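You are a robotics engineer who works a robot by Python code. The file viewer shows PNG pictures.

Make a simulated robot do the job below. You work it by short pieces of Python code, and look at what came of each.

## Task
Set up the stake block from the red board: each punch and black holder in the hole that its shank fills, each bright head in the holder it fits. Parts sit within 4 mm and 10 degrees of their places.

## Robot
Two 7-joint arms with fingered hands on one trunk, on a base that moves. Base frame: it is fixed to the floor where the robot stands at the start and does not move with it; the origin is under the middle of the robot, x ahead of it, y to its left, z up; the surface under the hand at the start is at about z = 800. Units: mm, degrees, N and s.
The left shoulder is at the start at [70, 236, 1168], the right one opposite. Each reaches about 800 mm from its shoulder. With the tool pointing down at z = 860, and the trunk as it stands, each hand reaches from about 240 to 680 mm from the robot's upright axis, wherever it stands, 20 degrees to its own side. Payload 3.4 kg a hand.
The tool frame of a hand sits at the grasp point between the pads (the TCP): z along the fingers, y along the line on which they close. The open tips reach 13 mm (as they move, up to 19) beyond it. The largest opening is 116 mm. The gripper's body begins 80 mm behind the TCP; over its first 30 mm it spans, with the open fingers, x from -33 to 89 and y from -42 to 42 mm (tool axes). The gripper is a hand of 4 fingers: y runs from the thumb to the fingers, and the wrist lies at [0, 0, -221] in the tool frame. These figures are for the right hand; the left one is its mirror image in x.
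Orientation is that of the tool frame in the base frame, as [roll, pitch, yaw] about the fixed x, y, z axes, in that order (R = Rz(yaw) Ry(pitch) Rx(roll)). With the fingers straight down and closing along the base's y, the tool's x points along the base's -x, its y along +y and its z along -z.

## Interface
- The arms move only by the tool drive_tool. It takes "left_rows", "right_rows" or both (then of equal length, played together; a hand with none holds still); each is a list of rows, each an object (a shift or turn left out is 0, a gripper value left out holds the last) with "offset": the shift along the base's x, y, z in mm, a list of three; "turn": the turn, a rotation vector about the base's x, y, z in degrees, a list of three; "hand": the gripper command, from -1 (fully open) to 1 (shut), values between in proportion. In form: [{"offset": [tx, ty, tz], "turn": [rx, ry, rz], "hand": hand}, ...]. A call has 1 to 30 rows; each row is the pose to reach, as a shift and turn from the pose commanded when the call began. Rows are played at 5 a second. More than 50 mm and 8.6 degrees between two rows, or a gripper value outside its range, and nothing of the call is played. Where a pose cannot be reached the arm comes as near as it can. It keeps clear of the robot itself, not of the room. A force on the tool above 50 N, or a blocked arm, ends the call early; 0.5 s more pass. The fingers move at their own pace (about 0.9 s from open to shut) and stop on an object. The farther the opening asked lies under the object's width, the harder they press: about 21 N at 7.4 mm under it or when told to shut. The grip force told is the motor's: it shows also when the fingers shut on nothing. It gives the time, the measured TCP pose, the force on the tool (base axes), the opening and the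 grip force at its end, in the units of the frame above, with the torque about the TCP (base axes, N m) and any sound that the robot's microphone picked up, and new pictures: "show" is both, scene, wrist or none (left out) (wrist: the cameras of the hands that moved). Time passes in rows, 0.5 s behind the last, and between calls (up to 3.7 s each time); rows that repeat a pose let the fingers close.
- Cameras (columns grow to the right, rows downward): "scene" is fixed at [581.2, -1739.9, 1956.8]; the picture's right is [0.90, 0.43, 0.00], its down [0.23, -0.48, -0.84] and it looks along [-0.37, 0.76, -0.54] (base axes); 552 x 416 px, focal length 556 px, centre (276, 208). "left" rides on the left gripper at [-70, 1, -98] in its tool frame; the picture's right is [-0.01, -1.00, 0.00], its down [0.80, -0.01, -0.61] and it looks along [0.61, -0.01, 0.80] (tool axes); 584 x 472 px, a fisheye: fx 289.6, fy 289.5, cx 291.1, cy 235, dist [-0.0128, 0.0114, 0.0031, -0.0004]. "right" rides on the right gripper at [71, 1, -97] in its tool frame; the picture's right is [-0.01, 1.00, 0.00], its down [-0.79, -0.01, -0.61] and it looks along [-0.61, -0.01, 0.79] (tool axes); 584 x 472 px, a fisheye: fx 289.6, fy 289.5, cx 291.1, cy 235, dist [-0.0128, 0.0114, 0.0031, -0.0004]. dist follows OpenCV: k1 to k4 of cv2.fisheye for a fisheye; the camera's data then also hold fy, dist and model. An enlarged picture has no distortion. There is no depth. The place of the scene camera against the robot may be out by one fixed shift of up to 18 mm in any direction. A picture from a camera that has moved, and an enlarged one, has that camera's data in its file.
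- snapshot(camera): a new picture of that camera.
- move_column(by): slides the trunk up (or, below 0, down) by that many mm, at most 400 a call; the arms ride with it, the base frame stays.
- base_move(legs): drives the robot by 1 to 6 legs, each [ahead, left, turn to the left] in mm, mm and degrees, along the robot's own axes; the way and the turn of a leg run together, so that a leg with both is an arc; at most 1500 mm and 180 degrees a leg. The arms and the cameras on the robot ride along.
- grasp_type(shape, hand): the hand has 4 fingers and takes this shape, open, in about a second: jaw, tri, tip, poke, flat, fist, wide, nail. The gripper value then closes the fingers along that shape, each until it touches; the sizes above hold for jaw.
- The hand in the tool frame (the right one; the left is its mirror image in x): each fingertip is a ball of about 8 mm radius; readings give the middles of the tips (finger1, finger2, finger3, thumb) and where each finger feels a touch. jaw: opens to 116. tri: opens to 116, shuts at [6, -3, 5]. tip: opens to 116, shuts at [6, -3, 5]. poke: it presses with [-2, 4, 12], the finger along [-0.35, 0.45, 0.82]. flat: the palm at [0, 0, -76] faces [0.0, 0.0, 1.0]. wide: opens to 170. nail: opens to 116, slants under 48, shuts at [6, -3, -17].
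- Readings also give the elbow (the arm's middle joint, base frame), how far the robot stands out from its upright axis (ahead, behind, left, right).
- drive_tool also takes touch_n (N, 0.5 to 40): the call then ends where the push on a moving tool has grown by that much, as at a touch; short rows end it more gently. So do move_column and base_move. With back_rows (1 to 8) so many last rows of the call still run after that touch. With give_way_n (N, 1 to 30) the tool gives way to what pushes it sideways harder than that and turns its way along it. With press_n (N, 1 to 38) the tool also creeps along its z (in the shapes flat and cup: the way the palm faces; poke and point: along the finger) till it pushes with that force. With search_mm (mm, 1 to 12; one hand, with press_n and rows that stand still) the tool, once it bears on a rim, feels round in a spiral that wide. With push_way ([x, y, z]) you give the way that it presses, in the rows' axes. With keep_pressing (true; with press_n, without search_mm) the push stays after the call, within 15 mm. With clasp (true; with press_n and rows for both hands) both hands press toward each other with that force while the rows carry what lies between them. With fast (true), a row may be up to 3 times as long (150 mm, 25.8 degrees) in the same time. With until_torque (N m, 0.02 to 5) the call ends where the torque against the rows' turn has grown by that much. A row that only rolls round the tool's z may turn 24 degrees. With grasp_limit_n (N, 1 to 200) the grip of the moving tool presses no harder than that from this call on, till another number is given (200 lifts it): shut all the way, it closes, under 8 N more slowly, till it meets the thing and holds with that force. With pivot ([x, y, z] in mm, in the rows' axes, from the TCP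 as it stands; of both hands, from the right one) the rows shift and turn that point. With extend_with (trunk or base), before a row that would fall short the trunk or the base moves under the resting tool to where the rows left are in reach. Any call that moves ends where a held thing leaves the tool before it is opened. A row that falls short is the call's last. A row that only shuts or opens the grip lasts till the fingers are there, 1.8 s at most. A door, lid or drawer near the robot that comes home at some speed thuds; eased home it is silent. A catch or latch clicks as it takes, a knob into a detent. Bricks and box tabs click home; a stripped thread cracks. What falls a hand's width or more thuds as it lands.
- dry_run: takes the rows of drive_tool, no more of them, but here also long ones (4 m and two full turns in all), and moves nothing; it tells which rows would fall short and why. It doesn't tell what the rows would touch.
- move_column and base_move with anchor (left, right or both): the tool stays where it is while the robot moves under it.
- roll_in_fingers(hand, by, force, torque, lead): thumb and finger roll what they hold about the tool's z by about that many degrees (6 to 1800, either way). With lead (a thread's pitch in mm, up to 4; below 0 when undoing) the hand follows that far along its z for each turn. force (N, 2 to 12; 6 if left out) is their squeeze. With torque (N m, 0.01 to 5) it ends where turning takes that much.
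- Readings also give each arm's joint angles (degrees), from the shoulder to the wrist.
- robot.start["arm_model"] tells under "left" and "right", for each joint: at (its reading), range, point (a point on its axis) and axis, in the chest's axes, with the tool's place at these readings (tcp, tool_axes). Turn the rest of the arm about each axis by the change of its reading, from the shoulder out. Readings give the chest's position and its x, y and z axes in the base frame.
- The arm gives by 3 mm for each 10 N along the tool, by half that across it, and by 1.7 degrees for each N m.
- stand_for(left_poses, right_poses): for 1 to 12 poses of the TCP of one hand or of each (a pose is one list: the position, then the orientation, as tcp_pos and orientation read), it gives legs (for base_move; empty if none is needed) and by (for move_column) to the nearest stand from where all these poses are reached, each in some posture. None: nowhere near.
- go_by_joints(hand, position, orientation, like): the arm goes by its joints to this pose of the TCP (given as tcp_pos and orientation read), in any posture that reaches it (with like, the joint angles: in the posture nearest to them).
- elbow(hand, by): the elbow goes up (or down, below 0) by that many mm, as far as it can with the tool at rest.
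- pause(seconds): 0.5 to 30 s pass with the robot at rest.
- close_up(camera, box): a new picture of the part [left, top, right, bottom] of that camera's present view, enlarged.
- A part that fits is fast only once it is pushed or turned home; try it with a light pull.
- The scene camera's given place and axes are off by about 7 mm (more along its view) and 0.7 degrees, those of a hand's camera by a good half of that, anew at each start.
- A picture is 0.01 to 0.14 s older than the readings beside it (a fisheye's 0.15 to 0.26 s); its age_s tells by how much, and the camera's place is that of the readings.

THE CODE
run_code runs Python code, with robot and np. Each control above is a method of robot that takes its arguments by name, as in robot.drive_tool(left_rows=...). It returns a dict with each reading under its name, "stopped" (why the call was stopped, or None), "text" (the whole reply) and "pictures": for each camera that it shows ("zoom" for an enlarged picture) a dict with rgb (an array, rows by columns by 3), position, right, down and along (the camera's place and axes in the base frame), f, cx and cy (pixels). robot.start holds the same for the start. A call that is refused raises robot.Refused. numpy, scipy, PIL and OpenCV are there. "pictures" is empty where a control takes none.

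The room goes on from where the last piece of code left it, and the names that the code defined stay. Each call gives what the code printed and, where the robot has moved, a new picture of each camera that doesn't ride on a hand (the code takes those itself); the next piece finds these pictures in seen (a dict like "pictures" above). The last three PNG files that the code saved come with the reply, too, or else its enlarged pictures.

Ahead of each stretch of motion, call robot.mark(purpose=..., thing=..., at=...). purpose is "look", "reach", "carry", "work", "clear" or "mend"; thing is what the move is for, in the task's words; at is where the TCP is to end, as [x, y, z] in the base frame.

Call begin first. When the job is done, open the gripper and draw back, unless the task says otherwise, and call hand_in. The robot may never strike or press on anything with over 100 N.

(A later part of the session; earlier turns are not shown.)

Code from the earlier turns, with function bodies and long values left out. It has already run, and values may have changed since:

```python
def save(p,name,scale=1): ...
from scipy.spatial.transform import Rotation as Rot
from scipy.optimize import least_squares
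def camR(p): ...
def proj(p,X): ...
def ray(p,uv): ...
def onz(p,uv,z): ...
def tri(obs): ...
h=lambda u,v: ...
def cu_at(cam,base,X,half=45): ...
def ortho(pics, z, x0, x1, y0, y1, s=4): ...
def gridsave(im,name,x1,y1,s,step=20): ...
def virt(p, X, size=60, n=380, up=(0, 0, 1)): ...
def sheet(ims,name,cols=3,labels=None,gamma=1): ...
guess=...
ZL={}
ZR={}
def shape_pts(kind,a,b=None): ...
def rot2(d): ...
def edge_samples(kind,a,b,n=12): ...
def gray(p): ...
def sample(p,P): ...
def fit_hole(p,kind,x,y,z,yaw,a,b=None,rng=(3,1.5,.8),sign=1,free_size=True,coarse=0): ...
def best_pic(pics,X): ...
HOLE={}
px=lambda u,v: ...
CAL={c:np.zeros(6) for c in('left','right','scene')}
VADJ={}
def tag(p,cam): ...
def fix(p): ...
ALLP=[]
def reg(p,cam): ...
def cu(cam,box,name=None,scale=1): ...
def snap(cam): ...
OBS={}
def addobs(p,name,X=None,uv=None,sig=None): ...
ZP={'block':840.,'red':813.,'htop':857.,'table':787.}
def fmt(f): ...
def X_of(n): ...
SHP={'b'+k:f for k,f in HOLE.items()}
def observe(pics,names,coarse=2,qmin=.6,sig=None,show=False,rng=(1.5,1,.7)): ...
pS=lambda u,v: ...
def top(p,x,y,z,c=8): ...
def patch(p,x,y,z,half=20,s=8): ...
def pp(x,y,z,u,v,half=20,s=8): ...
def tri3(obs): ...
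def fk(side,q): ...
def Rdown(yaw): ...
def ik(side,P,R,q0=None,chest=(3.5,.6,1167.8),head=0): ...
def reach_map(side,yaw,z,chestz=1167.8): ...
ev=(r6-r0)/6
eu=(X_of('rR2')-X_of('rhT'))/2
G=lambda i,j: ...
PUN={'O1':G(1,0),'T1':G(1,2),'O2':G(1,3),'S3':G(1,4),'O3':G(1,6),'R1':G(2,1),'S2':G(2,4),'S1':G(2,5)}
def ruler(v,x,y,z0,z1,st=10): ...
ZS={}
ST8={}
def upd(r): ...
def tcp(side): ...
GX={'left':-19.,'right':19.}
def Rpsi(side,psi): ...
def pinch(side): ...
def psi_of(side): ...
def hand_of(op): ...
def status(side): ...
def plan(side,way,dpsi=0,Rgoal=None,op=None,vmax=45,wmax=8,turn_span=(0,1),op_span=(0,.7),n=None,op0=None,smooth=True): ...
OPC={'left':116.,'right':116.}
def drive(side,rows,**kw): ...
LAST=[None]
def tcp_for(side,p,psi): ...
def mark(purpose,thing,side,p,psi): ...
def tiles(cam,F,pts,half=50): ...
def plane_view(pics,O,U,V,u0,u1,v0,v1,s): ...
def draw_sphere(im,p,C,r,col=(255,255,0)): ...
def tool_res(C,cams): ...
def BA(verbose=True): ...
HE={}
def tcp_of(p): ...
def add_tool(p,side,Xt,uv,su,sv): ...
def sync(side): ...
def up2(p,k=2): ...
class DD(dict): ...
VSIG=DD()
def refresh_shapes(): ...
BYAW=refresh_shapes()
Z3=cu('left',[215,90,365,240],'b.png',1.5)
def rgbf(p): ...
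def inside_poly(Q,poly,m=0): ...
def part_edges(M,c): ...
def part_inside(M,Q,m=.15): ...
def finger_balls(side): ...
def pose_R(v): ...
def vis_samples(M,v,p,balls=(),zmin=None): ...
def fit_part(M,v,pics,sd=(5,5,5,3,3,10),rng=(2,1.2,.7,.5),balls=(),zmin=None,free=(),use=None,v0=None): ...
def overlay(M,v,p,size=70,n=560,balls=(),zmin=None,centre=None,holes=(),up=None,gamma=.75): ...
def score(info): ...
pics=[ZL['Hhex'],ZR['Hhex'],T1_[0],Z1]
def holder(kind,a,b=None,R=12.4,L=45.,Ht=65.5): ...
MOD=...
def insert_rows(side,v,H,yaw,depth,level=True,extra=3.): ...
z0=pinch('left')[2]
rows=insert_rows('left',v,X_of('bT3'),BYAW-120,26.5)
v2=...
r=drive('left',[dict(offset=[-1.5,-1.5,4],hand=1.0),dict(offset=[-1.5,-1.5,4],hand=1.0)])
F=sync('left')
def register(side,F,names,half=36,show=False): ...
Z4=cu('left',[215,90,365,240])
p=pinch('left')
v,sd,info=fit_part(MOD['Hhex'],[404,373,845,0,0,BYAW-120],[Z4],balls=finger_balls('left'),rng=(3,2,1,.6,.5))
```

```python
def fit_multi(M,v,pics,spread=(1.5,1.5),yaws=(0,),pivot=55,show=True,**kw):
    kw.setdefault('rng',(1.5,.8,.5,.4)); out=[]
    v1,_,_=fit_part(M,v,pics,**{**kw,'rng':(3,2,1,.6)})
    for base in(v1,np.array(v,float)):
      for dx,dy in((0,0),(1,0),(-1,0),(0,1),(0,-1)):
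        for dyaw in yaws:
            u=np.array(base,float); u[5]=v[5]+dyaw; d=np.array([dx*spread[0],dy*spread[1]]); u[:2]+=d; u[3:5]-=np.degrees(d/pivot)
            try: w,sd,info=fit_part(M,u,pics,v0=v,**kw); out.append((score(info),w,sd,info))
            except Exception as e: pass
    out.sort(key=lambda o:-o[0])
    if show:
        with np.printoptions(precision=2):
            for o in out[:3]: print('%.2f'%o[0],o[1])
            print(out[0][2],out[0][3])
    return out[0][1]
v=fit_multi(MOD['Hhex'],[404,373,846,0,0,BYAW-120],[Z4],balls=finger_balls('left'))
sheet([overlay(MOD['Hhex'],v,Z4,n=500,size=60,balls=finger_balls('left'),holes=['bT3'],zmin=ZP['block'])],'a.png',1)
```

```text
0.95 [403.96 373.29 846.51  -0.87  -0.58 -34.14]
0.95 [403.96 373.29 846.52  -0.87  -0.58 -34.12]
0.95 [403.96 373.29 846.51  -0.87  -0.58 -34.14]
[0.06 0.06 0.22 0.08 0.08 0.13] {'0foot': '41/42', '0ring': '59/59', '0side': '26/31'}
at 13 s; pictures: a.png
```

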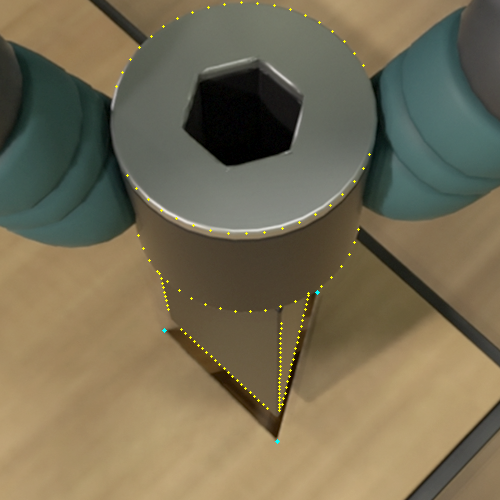

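```python
z0=pinch('left')[2]; p0=pinch('left')
rows=insert_rows('left',v,X_of('bT3'),BYAW-120,26.5); print(len(rows),rows[-1])
r=drive('left',rows,touch_n=3); F=sync('left'); status('left'); print('foot now',v[2]+pinch('left')[2]-z0, r['left_ft_torque'])
Z4=cu('left',[215,90,365,240],'a.png')
```

```text
15 {'offset': [1.2619616931236237, 0.8923508159882658, -36.203913712864164], 'turn': [-0.567499775451912, 0.879391078524356, -1.7102480749339561]}
STOPPED stopped in row 15 (left hand): the force on the tool changed by as much as was asked; the commanded pose now lies on the row's line, as far along as the tool got
left t 16.3 pinch [404.98 371.99 875.35] psi -47.75 z-axis tilt [-0.6  -0.63] F [0.3, -0.4, -0.2] open 17.7 grip 21.1 stopped stopped in row 15 (left hand): the force on the tool changed by as much as was asked; the commanded pose now lies on the row's line, as far along as the tool got 
   q [78.4, 86.1, -90.6, 114.5, -95.1, 79.4, -108.8] tips [[-18.9, 18.4, 3.9], [19.2, 4.1, 0.6], [19.3, -5.4, -0.1], [-19.6, -15.4, 3.5]]
foot now 814.0383432769992 [-0.03, 0.01, -0.03]
at 16 s; pictures: scene, a.png
```

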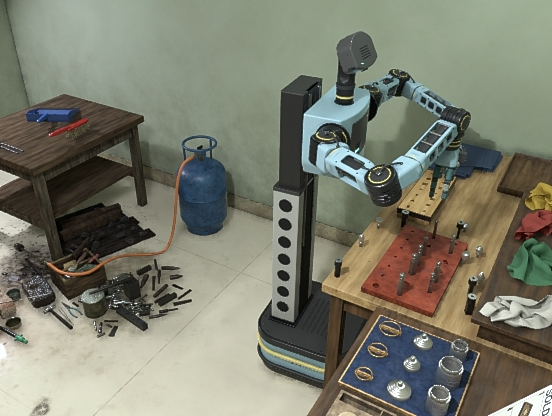

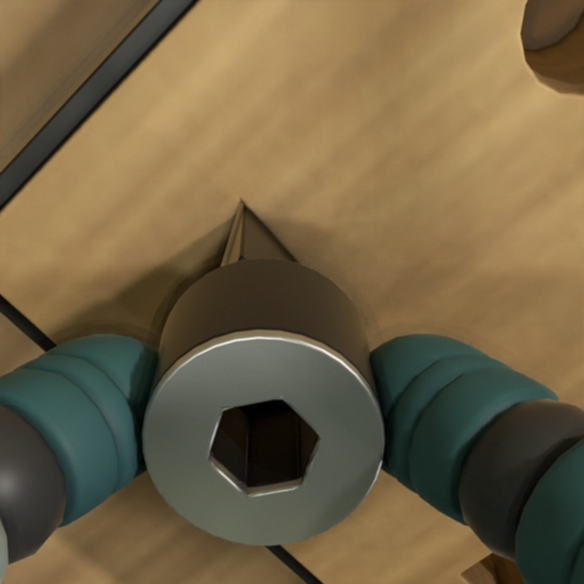

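```python
def punch(kind,a,b,rb,rn,Ht=62.):
    # shank to L, cone neck, ball; z from the foot
    L=Ht; zc=L+12+rb*.72; t=np.linspace(-np.arccos(min(1,rn/rb)),np.pi/2,10)
    r0=min(a,b or a)/2*(.58 if kind=='tri' else 1)
    return dict(kind=kind,a=a,b=b,L=L,prof=[(L,r0)]+[(zc+rb*np.sin(x),max(rb*np.cos(x),.01)) for x in t],shoulder=True,rb=rb,zc=zc)
def ell(zc,r,hz,t0=-1.0,n=9): return [(zc+hz*np.sin(t),max(r*np.cos(t),.01)) for t in np.linspace(t0,np.pi/2,n)]
def head(kind,a,b,body): return dict(kind=kind,a=a,b=b,L=15.,prof=[(15,9),(18,9),(20.5,6.5)]+body,rings=[(15,9)],step=.6)
MOD.update({'O1':punch('round',10.6,None,6.5,3.5),'O2':punch('round',13.6,None,8,4.5),'O3':punch('round',16.6,None,9.5,5),'S1':punch('rect',10.5,None,6.5,3.5),'S2':punch('rect',13.5,None,8,4.5),'S3':punch('rect',16.6,None,9.5,5),'T1':punch('tri',12.8,None,6.5,2.5),'R1':punch('rect',13.4,6.3,6,2.5),
 'ball':head('round',7.6,None,ell(33,12,12)),'egg':head('rect',11,5.4,ell(34,10,16,-.9)),'dome':head('rect',7.6,None,ell(27,15,9,-.8)),'flat':head('tri',11,None,[(21,7),(37,14),(38.5,14)]),'cyl':head('hex',11,None,[(22,13),(40,13),(42,10)]),'cone':head('dia',13,8,[(21,9),(27,12),(33,10.5),(52,1)])})
sh=X_of('rhT')[:2]-np.array([356.4,-38.5]); print(sh)
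POS={k:np.r_[np.array(g)+sh,804.,0,0,0] for k,g in PUN.items()}
for k in('Hround','egg','flat','dome','ball','cyl','cone','Hsq'): POS[k]=np.r_[guess[k]+sh,796.,0,0,0]
POS['Hdia']=np.r_[593+sh[0],-279+sh[1],796,0,0,100.3]; POS['Hrect']=np.r_[X_of('Hrect')[:2],796.3,0,0,92.9]; POS['Htri']=np.r_[X_of('Htri')[:2],796.3,0,0,86.8]
POS['Hhex']=np.r_[X_of('bT3')[:2],814,0,0,BYAW-120]
def finger_chain(y):
    T=np.array([y,5. if y>15 else 2.]); J=T+[8,-14]; B=np.array([30,-75.]); d=np.linalg.norm(J-B); u=(J-B)/d; a=min(50,(50**2-27**2+d*d)/(2*d)); K=B+a*u+np.sqrt(max(0,50**2-a*a))*np.array([u[1],-u[0]])
    out=[(T+(J-T)*k,8+.8*k) for k in np.linspace(0,1,4)]+[(J+(K-J)*k,9+1.5*k) for k in np.linspace(.2,1,5)]+[(K+(B-K)*k,10.5) for k in np.linspace(.2,1,5)]
    return out
def hand_balls(side,p,psi,yn,yi,R=None):
    R=Rpsi(side,psi) if R is None else R; P=np.array(p,float)-R@[GX[side],0,0]; B=[]
    for x,y in((GX[side],yn),(-GX[side],yi)):
        for s in(1,-1):
            for c,r in finger_chain(y): B.append(np.r_[P+R@[x,s*c[0],c[1]],r])
    for x in(-18,18):
        for y in(-27,0,27): B.append(np.r_[P+R@[x,y,-92],16])
    B.append(np.r_[P+R@[np.sign(GX[side])*75,0,-105],20])
    return np.array(B)
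def outline(M):
    r=M['a']/2 if M['kind']=='round' else np.linalg.norm(shape_pts(M['kind'],M['a'],M.get('b')),axis=1).max()
    pr=np.array([(0,r),(M['L'],r)]+list(M['prof'])+[(M['prof'][-1][0]+.01,0)]); s=np.r_[0,np.cumsum(np.linalg.norm(np.diff(pr,axis=0),axis=1)+1e-6)]; t=np.arange(0,s[-1],1.)
    return np.c_[np.interp(t,s,pr[:,0]),np.interp(t,s,pr[:,1])]
BOX={}
def setboxes():
    c=np.mean([X_of('b'+k)[:2] for k in HOLE],0); BOX['block']=(c,BYAW,180,64,ZP['block'])
    c=X_of('rhT')[:2]+3*ev[:2]+eu[:2]; BOX['red']=(c,84.1,204,114,ZP['red']); BOX['table']=(np.array([500,0]),84,900,500,796)
    BOX['shelf']=(np.array([860,-150]),84.1,300,210,830)
setboxes()
def clearance(B,skip=()):
    out={}
    for k,v in POS.items():
        if k in skip: continue
        o=outline(MOD[k]); r=np.hypot(B[:,0]-v[0],B[:,1]-v[1]); z=B[:,2]-v[2]
        d=np.hypot(r[:,None]-o[:,1],z[:,None]-o[:,0]).min(1); ins=(z<o[-1,0])&(r<np.interp(z,o[:,0],o[:,1])); out[k]=float((np.where(ins,-d,d)-B[:,3]).min())
    for k,(c,yaw,a,b,zt) in BOX.items():
        if k in skip: continue
        q=(B[:,:2]-c)@rot2(yaw); e=np.c_[np.abs(q[:,0])-a,np.abs(q[:,1])-b,B[:,2]-zt]; out[k]=float((np.linalg.norm(np.maximum(e,0),axis=1)+np.minimum(e.max(1),0)-B[:,3]).min())
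    return out
def worst(side,p,psi,y,skip=(),n=2):
    a=clearance(hand_balls(side,p,psi,y,y),skip); b=clearance(hand_balls(side,p,psi,y-5,6),skip)
    return sorted([(round(min(a[k],b[k]),1),k) for k in a])[:n]
def check_rows(side,rows,skip=(),held=None,y=None):
    P0,R0=tcp(side); op=OPC[side]; best=[]; prev=dict(offset=[0,0,0],turn=[0,0,0])
    if held is not None:
        v=POS[held]; o=outline(MOD[held])[::6]; C=np.array([v[:3]+[0,0,max(z,min(r,4))] for z,r in o]); hb=(C-P0)@R0; hr=np.minimum(o[:,1],np.maximum(o[:,0],4)); skip=tuple(skip)+(held,)
    for i,w in enumerate(rows):
        if 'hand' in w: op=58*(1-w['hand'])
        for k in(.33,.66,1):
            off=np.array(prev['offset'])*(1-k)+k*np.array(w.get('offset',[0,0,0])); tr=np.array(prev['turn'])*(1-k)+k*np.array(w.get('turn',[0,0,0]))
            R=Rot.from_rotvec(np.radians(tr)).as_matrix()@R0; P=P0+off; yy=min(45,op/2+8)
            B=hand_balls(side,P+R@[GX[side],0,0],0,(y or 18) if held else yy,6 if held else yy,R)
            c=clearance(B,skip); m=min(c,key=c.get); best.append((round(c[m],1),m,i))
            if held is not None and i>=2:
                c=clearance(np.c_[hb@R.T+P,hr],skip+('table',)); m=min(c,key=c.get); best.append((round(c[m],1),'held-'+m,i))
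        prev=dict(offset=w.get('offset',[0,0,0]),turn=w.get('turn',[0,0,0]))
    out={}
    for b in sorted(best): out.setdefault(b[1],b)
    return list(out.values())[:4]
for psi in(-60,-45,-30,-15,0,15,30,45):
    print(psi,'pick Htri',worst('left',[*POS['Htri'][:2],859],psi,28,('Htri',)),'pick Hrect',worst('left',[*POS['Hrect'][:2],859],psi,28,('Hrect',)))
sv=POS['Htri'].copy(); POS['Htri']=np.r_[X_of('bT2')[:2],814,0,0,0]
for psi in(-15,0,15,30,45): print(psi,'place Hrect',worst('left',[*X_of('bR2')[:2],877],psi,26,('Hrect',)))
POS['Htri']=sv
for p,psi in(([*sv[:2],859],-40),([*X_of('bT2')[:2],877],-43),([*POS['Hrect'][:2],859],35)):
    print(ik('left',tcp_for('left',p,psi),Rpsi('left',psi),ST8['left_joint angles']))
```

```text
[ 2.9 -2.9]
-60 pick Htri [(6.2, 'block'), (37.2, 'red')] pick Hrect [(15.6, 'dome'), (35.6, 'O1')]
-45 pick Htri [(6.2, 'block'), (37.2, 'red')] pick Hrect [(20.3, 'dome'), (33.0, 'O1')]
-30 pick Htri [(7.2, 'block'), (34.7, 'red')] pick Hrect [(20.4, 'dome'), (29.3, 'O1')]
-15 pick Htri [(11.1, 'block'), (32.0, 'flat')] pick Hrect [(20.0, 'dome'), (21.2, 'O1')]
0 pick Htri [(15.4, 'block'), (30.8, 'red')] pick Hrect [(21.5, 'dome'), (23.9, 'O1')]
15 pick Htri [(16.8, 'block'), (30.2, 'red')] pick Hrect [(24.8, 'dome'), (31.0, 'red')]
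30 pick Htri [(19.7, 'block'), (30.2, 'red')] pick Hrect [(29.6, 'dome'), (30.3, 'red')]
45 pick Htri [(24.1, 'block'), (30.2, 'red')] pick Hrect [(30.2, 'red'), (34.7, 'dome')]
-15 place Hrect [(-0.6, 'Htri'), (24.2, 'block')]
0 place Hrect [(-1.1, 'Htri'), (24.2, 'block')]
15 place Hrect [(3.1, 'Htri'), (24.2, 'block')]
30 place Hrect [(10.1, 'Htri'), (24.2, 'block')]
45 place Hrect [(18.2, 'Htri'), (24.2, 'block')]
(array([  74.1,   23.5,  -94. ,  121.6, -107.7,   88.9,  -31.2]), np.float64(0.0005663803850668332))
(array([  74.9,   54.3,  -91.7,  138.3, -106.1,   87.4,  -48.5]), np.float64(0.0001578584347160323))
(array([ 80.3,  12.7, -92.9,  76.4, -98. ,  83. ,   9.5]), np.float64(0.003266931863591167))
at 16 s; pictures: none, as the robot has not moved
```

```python
NAME={'Hhex':'black holder with the hex socket','Htri':'black holder with the triangle socket','Hrect':'black holder with the oblong socket','Hdia':'black holder with the diamond socket','Hsq':'black holder with the square socket','Hround':'black holder with the round socket',
'O1':'small round punch','O2':'middle round punch','O3':'large round punch','S1':'small square punch','S2':'middle square punch','S3':'large square punch','T1':'triangular punch','R1':'flat punch',
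'ball':'bright ball head','egg':'bright egg head','dome':'bright dome head','flat':'bright flat head','cyl':'bright drum head','cone':'bright cone head'}
def release(side,name,op,up=0):
    p=pinch(side); mark('clear',NAME[name],side,p+[0,0,up],psi_of(side))
    rows=[dict(hand=hand_of(op))]
    return rows
def wrap(a): return (a+180)%360-180
def goto(side,way,psi,op=None,pre=(),skip=(),held=None,dry=False,dpsi=None,minclear=2,**kw):
    dpsi=wrap(psi-psi_of(side)) if dpsi is None else dpsi
    o0=58*(1-pre[-1]['hand']) if pre and 'hand' in pre[-1] else None
    rows=list(pre)+plan(side,way,dpsi=dpsi,op=op,op0=o0,**kw); c=check_rows(side,rows,skip,held); print(len(rows),'rows; clear',c)
    t=robot.dry_run(**{side+'_rows':rows})['text']
    if 'every row is in reach' not in t: print(t); return None
    if dry or c[0][0]<minclear: print('NOT MOVED'); return None
    r=drive(side,rows); F=sync(side); status(side); return F
def status(side):
    P,R=tcp(side)
    with np.printoptions(precision=1): print(side,'t',ST8['time_s'],'pinch',pinch(side),'psi %.1f'%psi_of(side),'tilt',np.degrees(R[:2,2]),'F',ST8[side+'_contact_force'],'open',ST8[side+'_opening'],'grip',ST8[side+'_gripper_force'],'q',np.round(ST8[side+'_joint angles']),'tips',ST8[side+'_fingertips'][::3])
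    for l in LAST[0]['text'].split('\n'):
        if 'sound' in l or 'heard' in l: print(l)
p=pinch('left'); T=POS['Htri']
mark('clear',NAME['Hhex'],'left',p+[0,0,30],psi_of('left'))
r=drive('left',[dict(hand=hand_of(40))]); F=sync('left'); status('left')
mark('reach',NAME['Htri'],'left',[T[0],T[1],859],-5)
F=goto('left',[[p[0],p[1],900],[p[0]-10,p[1]-40,915],[T[0]+8,T[1]+40,908],[T[0],T[1],897]],-5,skip=('Hhex',),turn_span=(.1,.9))
save(F,'a.png',1.3)
```

```text
left t 17.5 pinch [404.9 372.  875.3] psi -47.8 tilt [-0.6 -0.6] F [0.0, 0.5, 0.3] open 39.7 grip 0.0 q [  78.   86.  -91.  114.  -95.   79. -109.] tips [[-18.3, 28.0, 4.6], [-18.9, -28.5, 4.5]]
11 rows; clear [(26.0, 'block', 0), (26.1, 'Htri', 10)]
left t 20.9 pinch [316.    0.3 895.2] psi -5.4 tilt [-0.2  0.3] F [-0.3, -0.1, 0.1] open 40.4 grip 0.1 q [  79.   20.  -91.  123. -101.   92.    7.] tips [[-18.3, 28.0, 4.6], [-18.9, -28.5, 4.5]]
at 21 s; pictures: scene, a.png
```

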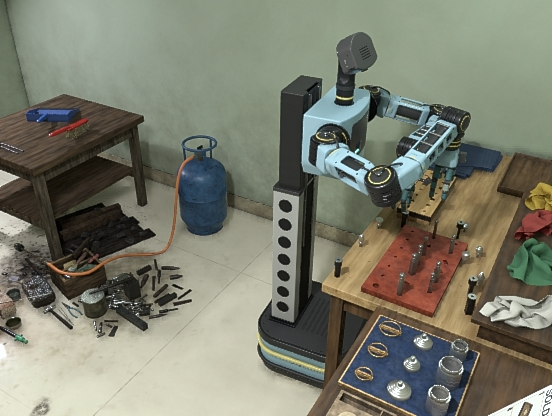

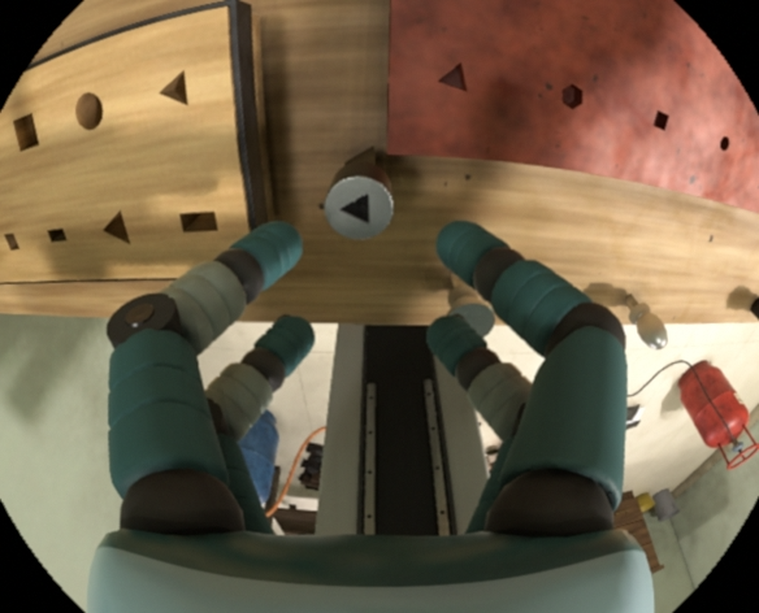

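```python
register('left',F,['bR2','bT2','bT1','rhT','rhX','rhS'],show=True)
Zp=cu_at('left',F,POS['Htri'][:3]+[0,0,45],55)
v=fit_multi(MOD['Htri'],POS['Htri'],[Zp],sd=(5,5,.5,.01,.01,10),balls=finger_balls('left'),spread=(1,1),pivot=1e9)
print(fmt(fit_hole(Zp,'tri',v[0],v[1],v[2]+65.5,87,12,coarse=2,rng=(1,.7,.5))))
HV={k:[] for k in('egg','flat','dome','ball','cyl','cone')}
for k in HV:
    HV[k].append(ZS[k])
    for Z in(ZL,ZR):
        if k in Z and k not in('egg','flat') and not(k=='dome' and Z is ZR): HV[k].append(Z[k])
ims=[overlay(MOD['Htri'],v,Zp,n=450,size=60)]
for k in('flat','egg'):
    z=cu_at('left',F,POS[k][:3]+[0,0,20],30); HV[k].append(z); ims.append(virt(z,POS[k][:3]+[0,0,18],60,450)['rgb'])
sheet(ims,'a.png')
```

```text
bR2 -0.22 1.76 q1.00; bT2 -0.42 1.71 q0.69; bT1 -0.39 1.61 q1.00; rhT -0.56 1.70 q1.00; rhX -0.51 1.92 q1.00; rhS -0.61 2.09 q1.00; registered on 6 adj [ 1.44 -0.28 -0.49  0.03  0.09 -0.  ] max res 0.11
0.82 [316.95   3.23 797.37   0.     0.    83.6 ]
0.82 [316.96   3.23 797.36   0.     0.    83.62]
0.81 [316.96   3.24 797.39   0.     0.    83.55]
[0.09 0.03 0.25 0.01 0.01 0.29] {'0side': '7/24', '0ring': '71/71', '0sil': '22/26', '0foot': '22/27'}
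x=317.32 y=3.16 z=862.87 yaw=86.31 a=12.01 q=1.00
at 21 s; pictures: a.png
```

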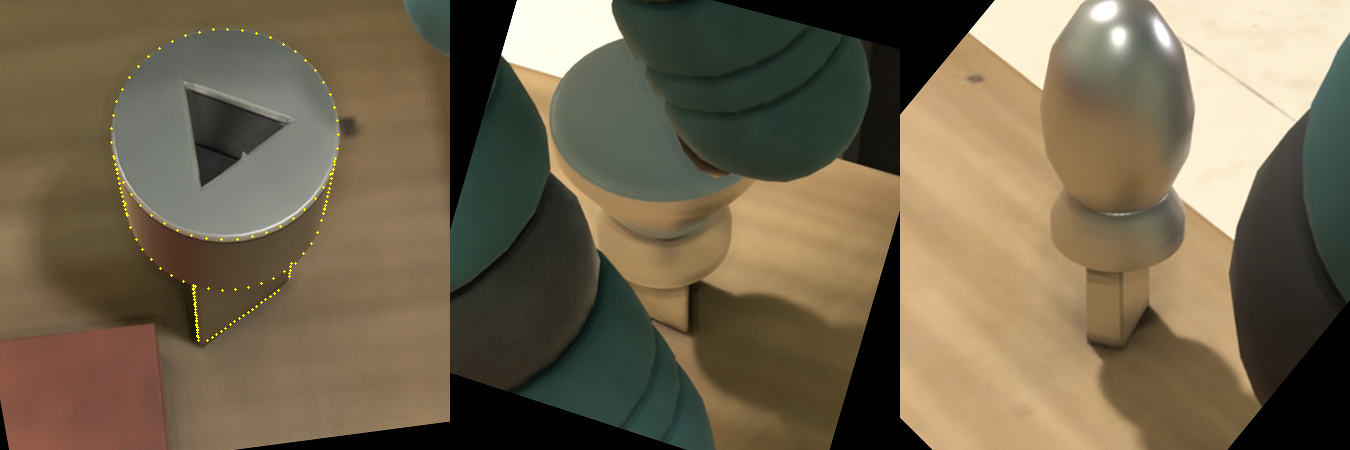

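```python
def tcp_true(p):
    c0,Rt=HE[p['cam']]; c=CAL[p['cam']]; R=camR(p)@(Rt@Rot.from_rotvec(np.radians(c[3:])).as_matrix()).T
    return p['position']-R@(c0+Rt@c[:3]),R
def settle(side,F):
    P,R=tcp_true(F); ST8[side+'_tcp_pos']=list(P); ST8[side+'_orientation']=list(Rot.from_matrix(R).as_euler('xyz',degrees=True))
_register=register
def register(side,F,names,half=36,show=False):
    TB=_register(side,F,names,half,show); settle(side,F); return TB
settle('left',F)
def grab(side,name,zp,psi=None,op=None,limit=None,vmax=16):
    T=POS[name]; p=pinch(side); c=T[:3]+pose_R(T)@[0,0,zp-5-T[2]]; tgt=np.r_[c[:2],zp]
    rows=plan(side,[[tgt[0],tgt[1],p[2]-.45*(p[2]-zp)],tgt],dpsi=0 if psi is None else wrap(psi-psi_of(side)),vmax=vmax,op=op,op_span=(0,.3),turn_span=(0,.5))
    c=check_rows(side,rows,(name,)); print('clear',c); assert c[0][0]>1.5
    last={k:v for k,v in rows[-1].items() if k!='hand'}; rows+=[dict(last),dict(last,hand=1.0)]
    r=drive(side,rows,**({'grasp_limit_n':limit} if limit else {})); F=sync(side); status(side); print([l for l in r['text'].split('\n') if 'touch' in l]); return F
POS['Htri']=np.r_[317.2,3.2,796.3,0,0,86.5]
F=grab('left','Htri',859.5)
Z=cu('left',[215,90,365,240]); p=pinch('left')
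g=fit_hole(Z,'tri',p[0],p[1],862,87,12,coarse=3,rng=(1,.7,.5)); print(fmt(g))
z=cu_at('left',F,POS['flat'][:3]+[0,0,20],36); HV['flat'].append(z); z2=cu_at('left',F,POS['egg'][:3]+[0,0,20],30); HV['egg'].append(z2)
sheet([virt(Z,p-[0,0,30],60,450)['rgb'],virt(z,POS['flat'][:3]+[0,0,18],60,450)['rgb'],virt(z2,POS['egg'][:3]+[0,0,18],60,450)['rgb']],'a.png')
```

```text
clear [(15.6, 'block', 3)]
left t 23.7 pinch [316.7   7.5 860.1] psi -5.4 tilt [-0.  -0.2] F [0.4, 0.2, 0.9] open 16.3 grip 0.1 q [  76.   22.  -95.  122. -107.   88.    6.] tips [[-18.7, 20.1, 4.9], [-19.2, -20.6, 5.6]]
['left_touch: [[-18.7, 11.6, 4.5], -, -, [-19.3, -12.6, 4.6]]']
x=316.54 y=7.88 yaw=85.77 a=11.92 q=0.97
at 24 s; pictures: scene, a.png
```

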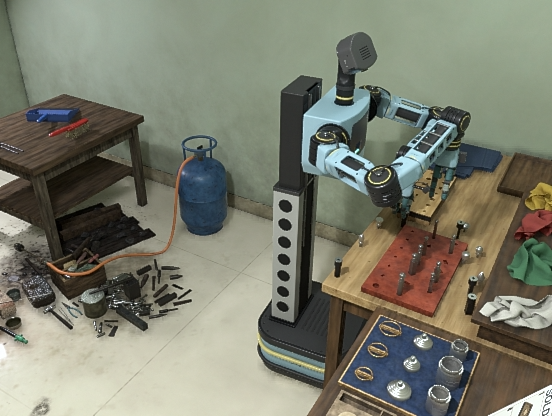

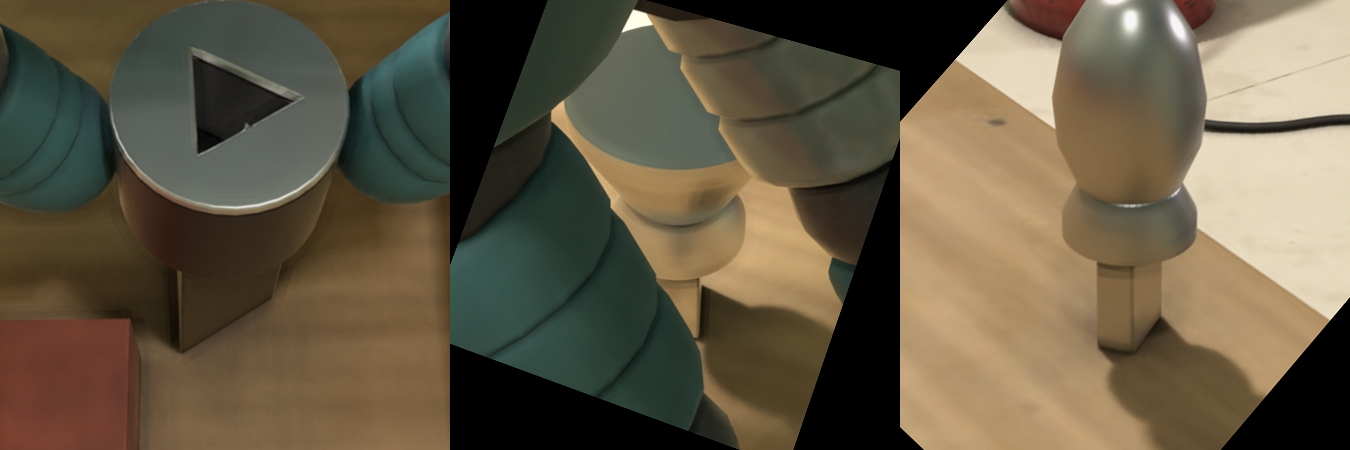

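```python
print(LAST[0]['left_tcp_pos'],tcp_of(F)[0],LAST[0]['left_fingertips'])
register('left',F,['bR2','bT1','rhT','rhX','rhS'],show=True); status('left')
g=fit_hole(Z,'tri',*pinch('left')[:2],862,87,12,coarse=3,rng=(1,.7,.5)); print(fmt(g))
F2=snap('left'); print(F2['pos0'],F['pos0']); save(F2,'a.png',1.2)
```

```text
[298.0, 9.2, 861.1] [297.8   9.3 860.1] [[-18.7, 20.1, 4.9], [18.5, 9.6, 4.9], [19.1, -9.4, 4.5], [-19.2, -20.6, 5.6]]
bR2 -0.86 2.26 q0.96; bT1 -0.64 2.15 q1.00; rhT -0.66 1.52 q0.75; rhX -0.67 1.31 q1.00; rhS -0.66 1.07 q1.00; registered on 5 adj [ 1.62 -0.94  0.1   0.02  0.02  0.01] max res 0.07
left t 23.7 pinch [317.3   5.8 859.4] psi -5.4 tilt [-0.  -0.2] F [0.4, 0.2, 0.9] open 16.3 grip 0.1 q [  76.   22.  -95.  122. -107.   88.    6.] tips [[-18.7, 20.1, 4.9], [-19.2, -20.6, 5.6]]
x=317.49 y=6.12 yaw=85.67 a=11.84 q=0.97
[367.    4.1 958.2] [367.    4.1 958.2]
at 24 s; pictures: a.png
```

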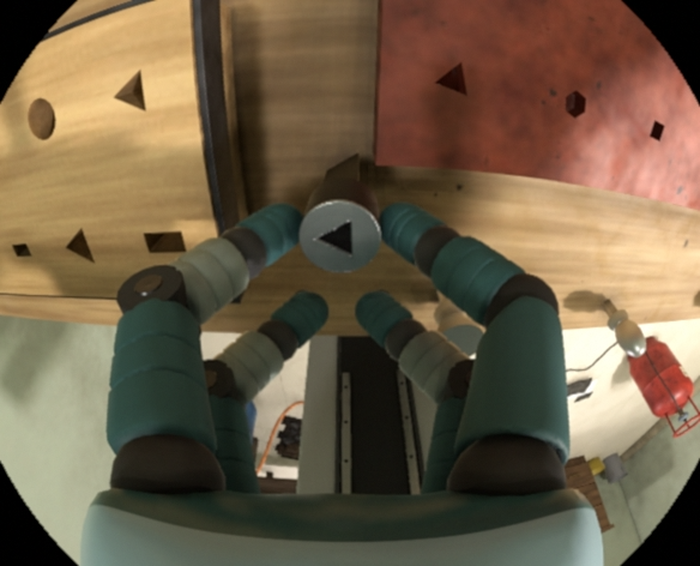

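```python
print(np.abs(F2['rgb'].astype(int)-F['rgb']).mean(),F['age_s'],F2['age_s'])
r=upd(robot.pause(seconds=0.5)); LAST[0]=r; F3=sync('left'); status('left'); print(r['left_fingertips'],r['left_tcp_pos'])
register('left',F3,['bR2','bT1','rhT','rhX','rhS'],show=True); status('left')
sheet([F['rgb'],F2['rgb'],F3['rgb']],'a.png')
```

```text
1.8590049628511724 0.184 0.184
left t 24.2 pinch [316.7   7.5 859.8] psi -5.4 tilt [-0.1 -0.2] F [-0.3, 0.5, 0.4] open 13.6 grip 20.8 q [  76.   22.  -95.  122. -107.   88.    6.] tips [[-19.7, 17.2, 4.0], [-18.9, -17.6, 3.7]]
[[-19.7, 17.2, 4.0], [19.4, 5.1, 4.2], [18.6, -4.7, 3.7], [-18.9, -17.6, 3.7]] [298.0, 9.3, 860.8]
bR2 -0.74 2.12 q0.96; bT1 -0.64 2.00 q1.00; rhT -0.63 1.61 q0.75; rhX -0.63 1.55 q1.00; rhS -0.61 1.42 q1.00; registered on 5 adj [ 1.63 -0.76 -0.11  0.02  0.02  0.02] max res 0.08
left t 24.2 pinch [317.3   5.8 859.4] psi -5.4 tilt [-0.  -0.2] F [-0.3, 0.5, 0.4] open 13.6 grip 20.8 q [  76.   22.  -95.  122. -107.   88.    6.] tips [[-19.7, 17.2, 4.0], [-18.9, -17.6, 3.7]]
at 24 s; pictures: scene, a.png
```

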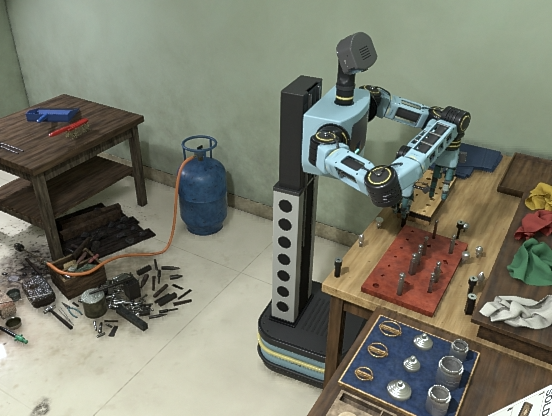

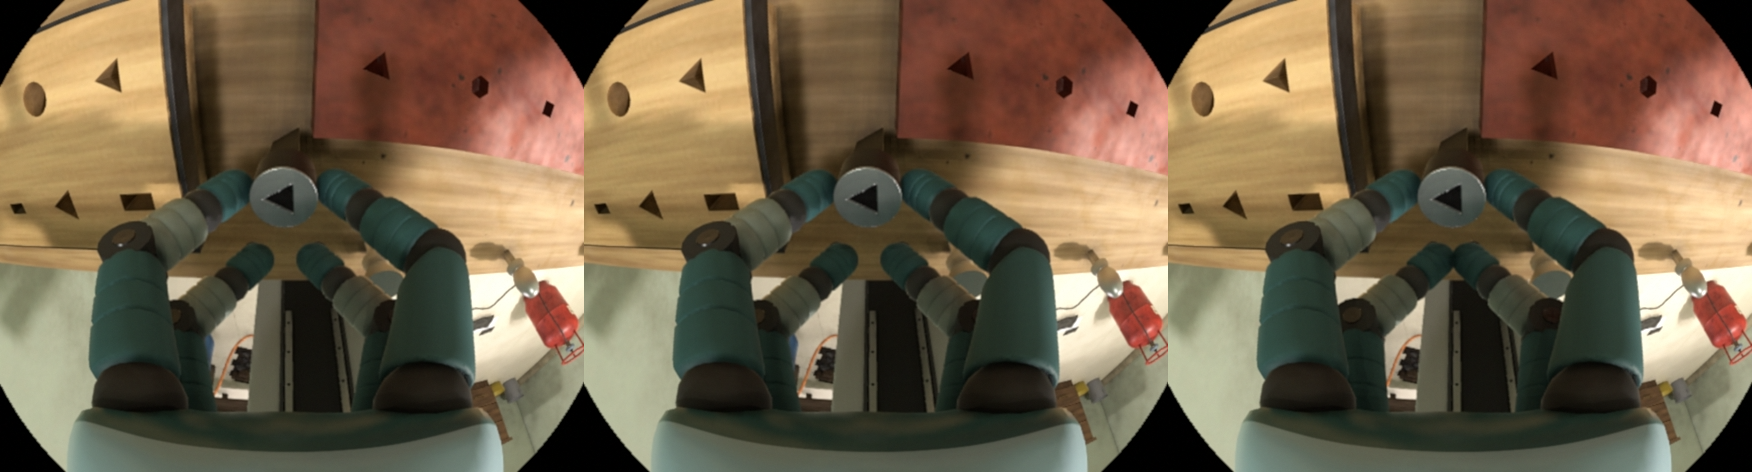

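```python
F=F3
CMD={}
_drive=drive
def drive(side,rows,**kw):
    r=_drive(side,rows,**kw)
    if r['stopped']: CMD.pop(side,None)
    elif side in CMD: CMD[side]=CMD[side]+np.array(rows[-1].get('offset',[0,0,0]))
    return r
def sync(side):
    F=snap(side); P,R=tcp_of(F); ST8[side+'_tcp_pos']=list(P); ST8[side+'_orientation']=list(Rot.from_matrix(R).as_euler('xyz',degrees=True))
    if side in CMD: print('given - commanded',np.round(P-CMD[side],1))
    else: CMD[side]=P.copy()
    return F
CMD['left']=tcp_of(F)[0]
def goto(side,way,psi,op=None,pre=(),skip=(),held=None,dry=False,dpsi=None,minclear=2,hold=2,**kw):
    dpsi=wrap(psi-psi_of(side)) if dpsi is None else dpsi
    o0=58*(1-pre[-1]['hand']) if pre and 'hand' in pre[-1] else None
    rows=list(pre)+plan(side,way,dpsi=dpsi,op=op,op0=o0,**kw); rows+=[dict(rows[-1])]*hold; c=check_rows(side,rows,skip,held); print(len(rows),'rows; clear',c)
    t=robot.dry_run(**{side+'_rows':rows})['text']
    if 'every row is in reach' not in t: print(t); raise Exception('reach')
    if dry: return None
    if c[0][0]<minclear: raise Exception('clearance')
    r=drive(side,rows); F=sync(side); status(side); return F
INH={}
def hold_pose(side,name,v):
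    P,R=tcp(side); POS[name]=np.array(v,float); INH[name]=(R.T@(v[:3]-P),R.T@pose_R(v))
def held_now(side,name):
    P,R=tcp(side); t,Rt=INH[name]; Rw=R@Rt; z=Rw[:,2]; tx,ty=np.degrees(z[:2]); Ry=Rot.from_rotvec(np.radians([-ty,tx,0])).as_matrix().T@Rw
    return np.r_[P+R@t,tx,ty,np.degrees(np.arctan2(Ry[1,0],Ry[0,0]))]
def carry(side,name,H,dpsi,zfly,gap=9,lift=25,via=None,**kw):
    v=POS[name]; p=pinch(side); off=rot2(dpsi)@(v[:2]-p[:2]); hz=p[2]-v[2]; tgt=np.r_[H[:2]-off,H[2]+gap+hz]
    mark('carry',NAME[name],side,tgt-[0,0,gap+(15 if name in HV else 26)],psi_of(side)+dpsi)
    d=tgt[:2]-p[:2]; L=np.linalg.norm(d); d/=L; zf=max(zfly+hz,tgt[2]+3)
    way=[np.r_[p[:2],p[2]+lift],np.r_[p[:2]+d*min(15,L*.1),max(zf-6,p[2]+lift+5)]]+([np.r_[w[:2],zf] for w in via] if via else [])+[np.r_[tgt[:2]-d*min(20,L*.15),zf],tgt]
    kw.setdefault('turn_span',(.15,.9)); kw.setdefault('vmax',38)
    return goto(side,way,None,dpsi=dpsi,held=name,**kw)
Z=cu('left',[215,90,365,240]); p=pinch('left')
v=fit_multi(MOD['Htri'],[p[0],p[1],796.5,0,0,86],[Z],sd=(5,5,1,3,3,1),balls=finger_balls('left'),show=True); hold_pose('left','Htri',v)
F=carry('left','Htri',X_of('bT2'),BYAW-v[5],855)
register('left',F,['bT1','bO3','bS3','bR2','bR1'],show=True)
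Z=cu('left',[215,90,365,240]); v0=held_now('left','Htri'); print('expected',v0)
v=fit_multi(MOD['Htri'],v0,[Z],sd=(2,2,1,2,2,2),balls=finger_balls('left')); print(X_of('bT2'))
print(fmt(fit_hole(Z,'tri',*(v[:3]+pose_R(v)@[0,0,65.5]),v[5],12,coarse=2,rng=(1,.7,.5))))
sheet([overlay(MOD['Htri'],v,Z,n=500,size=60,balls=finger_balls('left'),holes=['bT2'])],'a.png',1)
```

```text
0.82 [316.99   3.91 798.38   0.88   1.92  86.38]
0.77 [317.29   3.14 798.13   0.35   2.77  86.04]
0.77 [317.3    3.15 798.21   0.41   2.74  85.93]
[0.09 0.06 0.22 0.09 0.08 0.34] {'0side': '11/28', '0ring': '59/63', '0sil': '4/4', '0foot': '29/31'}
8 rows; clear [(9.0, 'held-block', 5), (23.9, 'block', 0)]
given - commanded [-0.6 -1.  -0.2]
left t 25.9 pinch [315.7 132.9 910. ] psi -7.3 tilt [-0.2  0.1] F [0.3, 0.1, -1.1] open 14.4 grip 22.0 q [ 79.  53. -88. 141. -99.  91.  -9.] tips [[-19.3, 16.9, 3.8], [-19.4, -17.3, 3.9]]
bT1 -0.26 2.78 q1.00; bO3 -0.15 2.51 q0.77; bS3 0.06 2.17 q0.75; bR2 0.21 2.71 q1.00; bR1 0.21 2.21 q1.00; registered on 5 adj [ 2.26  0.28 -0.92  0.01  0.08 -0.01] max res 0.08
expected [315.3 128.9 849.8   1.1   1.7  84.5]
0.90 [315.58 128.26 849.92   0.46   2.82  86.59]
0.89 [315.58 128.26 849.91   0.44   2.82  86.6 ]
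0.88 [315.59 128.26 849.99   0.5    2.8   86.61]
[0.09 0.04 0.21 0.1  0.06 0.18] {'0side': '27/27', '0ring': '56/63', '0sil': '5/5', '0foot': '28/34'}
[316.5 130.2 839.8]
x=316.76 y=131.18 z=915.34 yaw=86.24 a=11.54 q=0.97
at 26 s; pictures: scene, a.png
```

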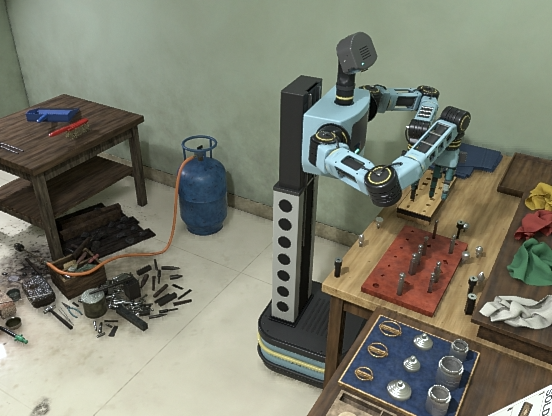

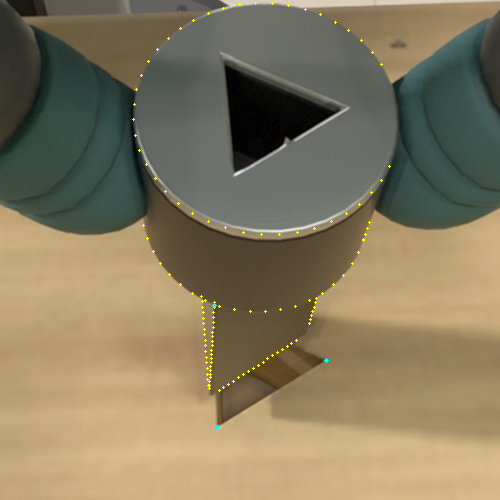

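```python
def along_ray(v,p,dz):
    v=np.array(v); d=v[:3]-p['position']; v[:3]+=d*dz/d[2]; return v
def insert(side,name,v,H,yaw,depth,touch=3,**kw):
    hold_pose(side,name,v); rows=insert_rows(side,v,H,yaw,depth,**kw)
    c=check_rows(side,rows,held=name); print('clear',[x for x in c if not x[1].startswith('held')][:2])
    r=drive(side,rows,touch_n=touch); F=sync(side); status(side); w=held_now(side,name); print('rows',len(rows),'foot',w,'depth %.1f'%(H[2]-w[2])); return F,H[2]-w[2]
def drive(side,rows,**kw):
    r=upd(robot.drive_tool(**{side+'_rows':rows},**kw)); LAST[0]=r
    for w in rows:
        if 'hand' in w: OPC[side]=58*(1-w['hand'])
    if r['stopped']: print('STOP:',r['stopped'][:90]); CMD.pop(side,None)
    elif side in CMD: CMD[side]=CMD[side]+np.array(rows[-1].get('offset',[0,0,0]))
    return r
def insert_rows(side,v,H,yaw,depth,level=True,extra=3.):
    P0,R0=tcp(side); foot=np.array(v[:3])
    dR=Rot.from_matrix(Rot.from_euler('z',yaw,degrees=True).as_matrix()@pose_R(v).T) if level else Rot.from_euler('z',yaw-v[5],degrees=True)
    gap=foot[2]-H[2]; na=max(2,int(np.ceil((gap-4)/4.5))); zs=list(np.linspace(gap,min(gap,4),na+1)[1:])
    zs+=[2.8,1.4,0,-1.5,-3.5]; z=-3.5
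    while z>-(depth-2): z=max(z-5,-(depth-2)); zs.append(z)
    while z>-(depth+extra): z-=1.6; zs.append(z)
    rows=[]
    for i,z in enumerate(zs):
        k=min(1,(i+1)/max(1,na-.5)); r=Rot.from_rotvec(dR.as_rotvec()*k)
        f=np.r_[foot[:2]+k*(np.array(H[:2])-foot[:2]),H[2]+z]; p=f+r.as_matrix()@(P0-foot)
        rows.append(dict(offset=[float(x) for x in p-P0],turn=[float(x) for x in np.degrees(r.as_rotvec())]))
    return rows
v=along_ray(v,Z,-.5)
F,d=insert('left','Htri',v,X_of('bT2'),BYAW,26)
Z=cu('left',[215,90,365,240],'a.png',.8)
```

```text
clear [(17.2, 'block', 15)]
STOP: stopped in row 6 (left hand): the force on the tool changed by as much as was asked; the c
left t 27.7 pinch [316.7 132.8 903.5] psi -9.9 tilt [0.6 2.7] F [0.0, -0.3, -1.5] open 14.5 grip 21.3 q [  79.   51.  -89.  140. -101.   93.  -10.] tips [[-19.3, 16.9, 3.8], [-19.4, -17.3, 3.9]]
rows 16 foot [317.  133.4 842.   -0.2   0.1  83.9] depth -2.2
at 28 s; pictures: scene, a.png
```

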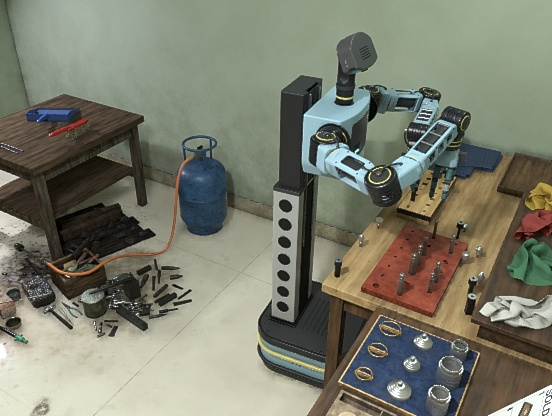

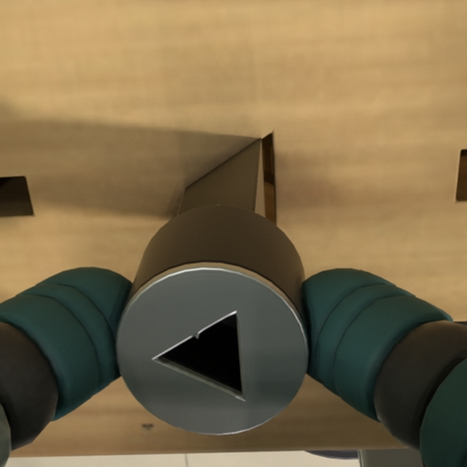

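```python
register('left',F,['bT1','bO3','bS3','bR2','bR1'],show=True)
Z=cu('left',[215,90,365,240]); v0=held_now('left','Htri'); print('expected',v0)
v=fit_multi(MOD['Htri'],v0,[Z],sd=(2,2,.5,2,2,2),balls=finger_balls('left')); print(X_of('bT2'))
sheet([overlay(MOD['Htri'],v,Z,n=600,size=40,centre=X_of('bT2')+[0,0,8],balls=finger_balls('left'),holes=['bT2'])],'a.png',1)
```

```text
bT1 -0.09 0.97 q1.00; bO3 0.01 1.49 q1.00; bS3 0.17 2.04 q1.00; bR2 -0.75 1.00 q0.96; bR1 -0.57 2.16 q1.00; registered on 5 adj [ 1.37 -1.27  1.2   0.01  0.05 -0.01] max res 0.06
expected [317.1 132.  840.2  -0.2   0.2  84. ]
0.91 [317.37 131.39 840.69  -0.46   0.71  84.24]
0.91 [317.36 131.39 840.68  -0.47   0.7   84.25]
0.91 [317.36 131.39 840.68  -0.46   0.7   84.24]
[0.08 0.05 0.19 0.09 0.06 0.19] {'0side': '21/28', '0ring': '58/62', '0sil': '5/5', '0foot': '34/34'}
[316.5 130.2 839.8]
at 28 s; pictures: a.png
```

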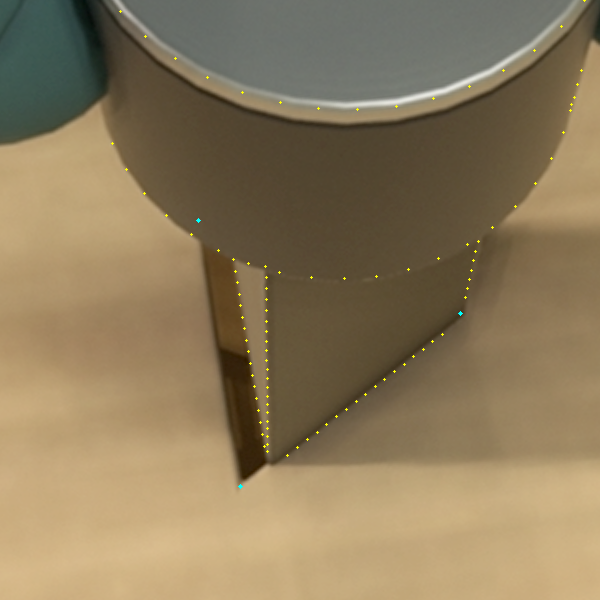

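```python
def insert_rows(side,v,H,yaw,depth,level=True,extra=3.):
    P0,R0=tcp(side); foot=np.array(v[:3])
    dR=Rot.from_matrix(Rot.from_euler('z',yaw,degrees=True).as_matrix()@pose_R(v).T) if level else Rot.from_euler('z',yaw-v[5],degrees=True)
    gap=foot[2]-H[2]; na=max(2,int(np.ceil((gap-2.5)/3.5))); top=min(max(gap,1.8),2.5); zs=list(np.linspace(gap,top,na+1)[1:])
    zs+=[top*.6,.2,-1.3,-3.5]; z=-3.5
    while z>-(depth-2): z=max(z-5,-(depth-2)); zs.append(z)
    while z>-(depth+extra): z-=1.6; zs.append(z)
    rows=[]
    for i,z in enumerate(zs):
        k=min(1,(i+1)/max(1,na-.5)); r=Rot.from_rotvec(dR.as_rotvec()*k)
        f=np.r_[foot[:2]+k*(np.array(H[:2])-foot[:2]),H[2]+z]; p=f+r.as_matrix()@(P0-foot)
        rows.append(dict(offset=[float(x) for x in p-P0],turn=[float(x) for x in np.degrees(r.as_rotvec())]))
    return rows
v=along_ray(v,Z,-.5)
F,d=insert('left','Htri',v,X_of('bT2'),BYAW,26)
Z=cu('left',[215,90,365,240],'a.png',.8)
```

```text
clear [(17.1, 'block', 14)]
STOP: stopped in row 7 (left hand): the force on the tool changed by as much as was asked; the c
left t 29.7 pinch [316.6 130.8 900.4] psi -9.9 tilt [-0.1  3.7] F [0.0, 0.1, -1.4] open 14.5 grip 20.9 q [  79.   49.  -90.  139. -101.   94.  -10.] tips [[-19.3, 16.9, 3.8], [-19.4, -17.3, 3.9]]
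rows 15 foot [316.4 132.  838.9   0.2  -0.3  84.2] depth 0.9
at 30 s; pictures: scene, a.png
```

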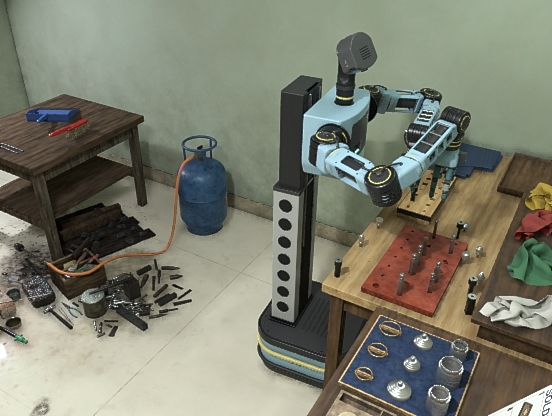

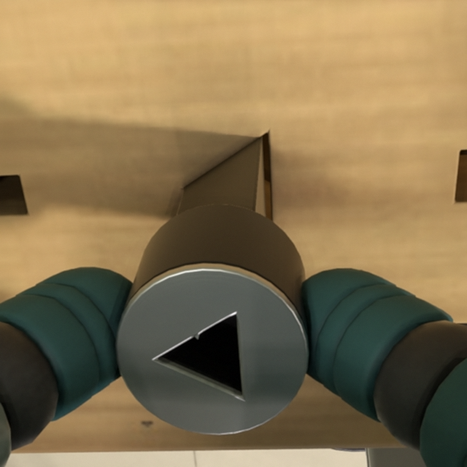

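```python
register('left',F,['bT1','bO3','bS3','bR2','bR1'],show=True)
Z=cu('left',[215,90,365,240]); v0=held_now('left','Htri'); print('expected',v0)
v=fit_multi(MOD['Htri'],v0,[Z],sd=(2,2,.5,2,2,2),balls=finger_balls('left')); print(X_of('bT2'))
sheet([overlay(MOD['Htri'],v,Z,n=600,size=40,centre=X_of('bT2')+[0,0,8],balls=finger_balls('left'),holes=['bT2'])],'a.png',1)
print(LAST[0]['text'][:700])
```

```text
bT1 -0.10 0.98 q1.00; bO3 -0.00 1.17 q1.00; bS3 0.13 1.39 q1.00; bR2 -0.25 1.00 q1.00; bR1 -0.21 1.43 q1.00; registered on 5 adj [ 1.03 -0.49  0.32  0.01  0.05 -0.  ] max res 0.07
expected [316.4 130.8 838.3   0.2  -0.3  84.2]
0.92 [316.89 130.71 839.     0.19  -0.32  83.93]
0.92 [316.89 130.71 839.     0.19  -0.32  83.94]
0.92 [316.9  130.71 839.01   0.19  -0.32  83.94]
[0.08 0.05 0.2  0.09 0.06 0.2 ] {'0side': '20/29', '0ring': '62/63', '0sil': '5/5', '0foot': '34/34'}
[316.5 130.2 839.8]
time_s: 29.7
left_tcp_pos: [298.1, 134.1, 902.5]
left_orientation: [176.3, -0.7, 170.3]
left_contact_force: [0.0, 0.1, -1.4]
left_ft_torque: [0.0, 0.0, -0.01]
left_opening: 14.5
left_gripper_force: 20.9
left_shape: tip
left_fingertips: [[-19.3, 16.9, 3.8], [19.6, 4.9, 3.0], [19.4, -5.2, 2.6], [-19.4, -17.3, 3.9]]
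left_touch: [[-18.2, 12.8, 3.7], -, -, [-18.9, -12.0, 3.8]]
left_joint angles: [78.9, 49.0, -89.6, 139.3, -101.0, 94.0, -9.5]
left_elbow: [266.3, 423.9, 1130.5]
right_tcp_pos: [434.9, -147.4, 1082.4]
right_orientation: [179.9, -0.1, -180.0]
right_contact_force: [0.2, 0.0, 0.2]
right_ft_torque: [0.02, -0.01, 0.01]
right_opening: 115.7
right_gripper_force: 0.0
right_shape: jaw
right_f
at 30 s; pictures: a.png
```

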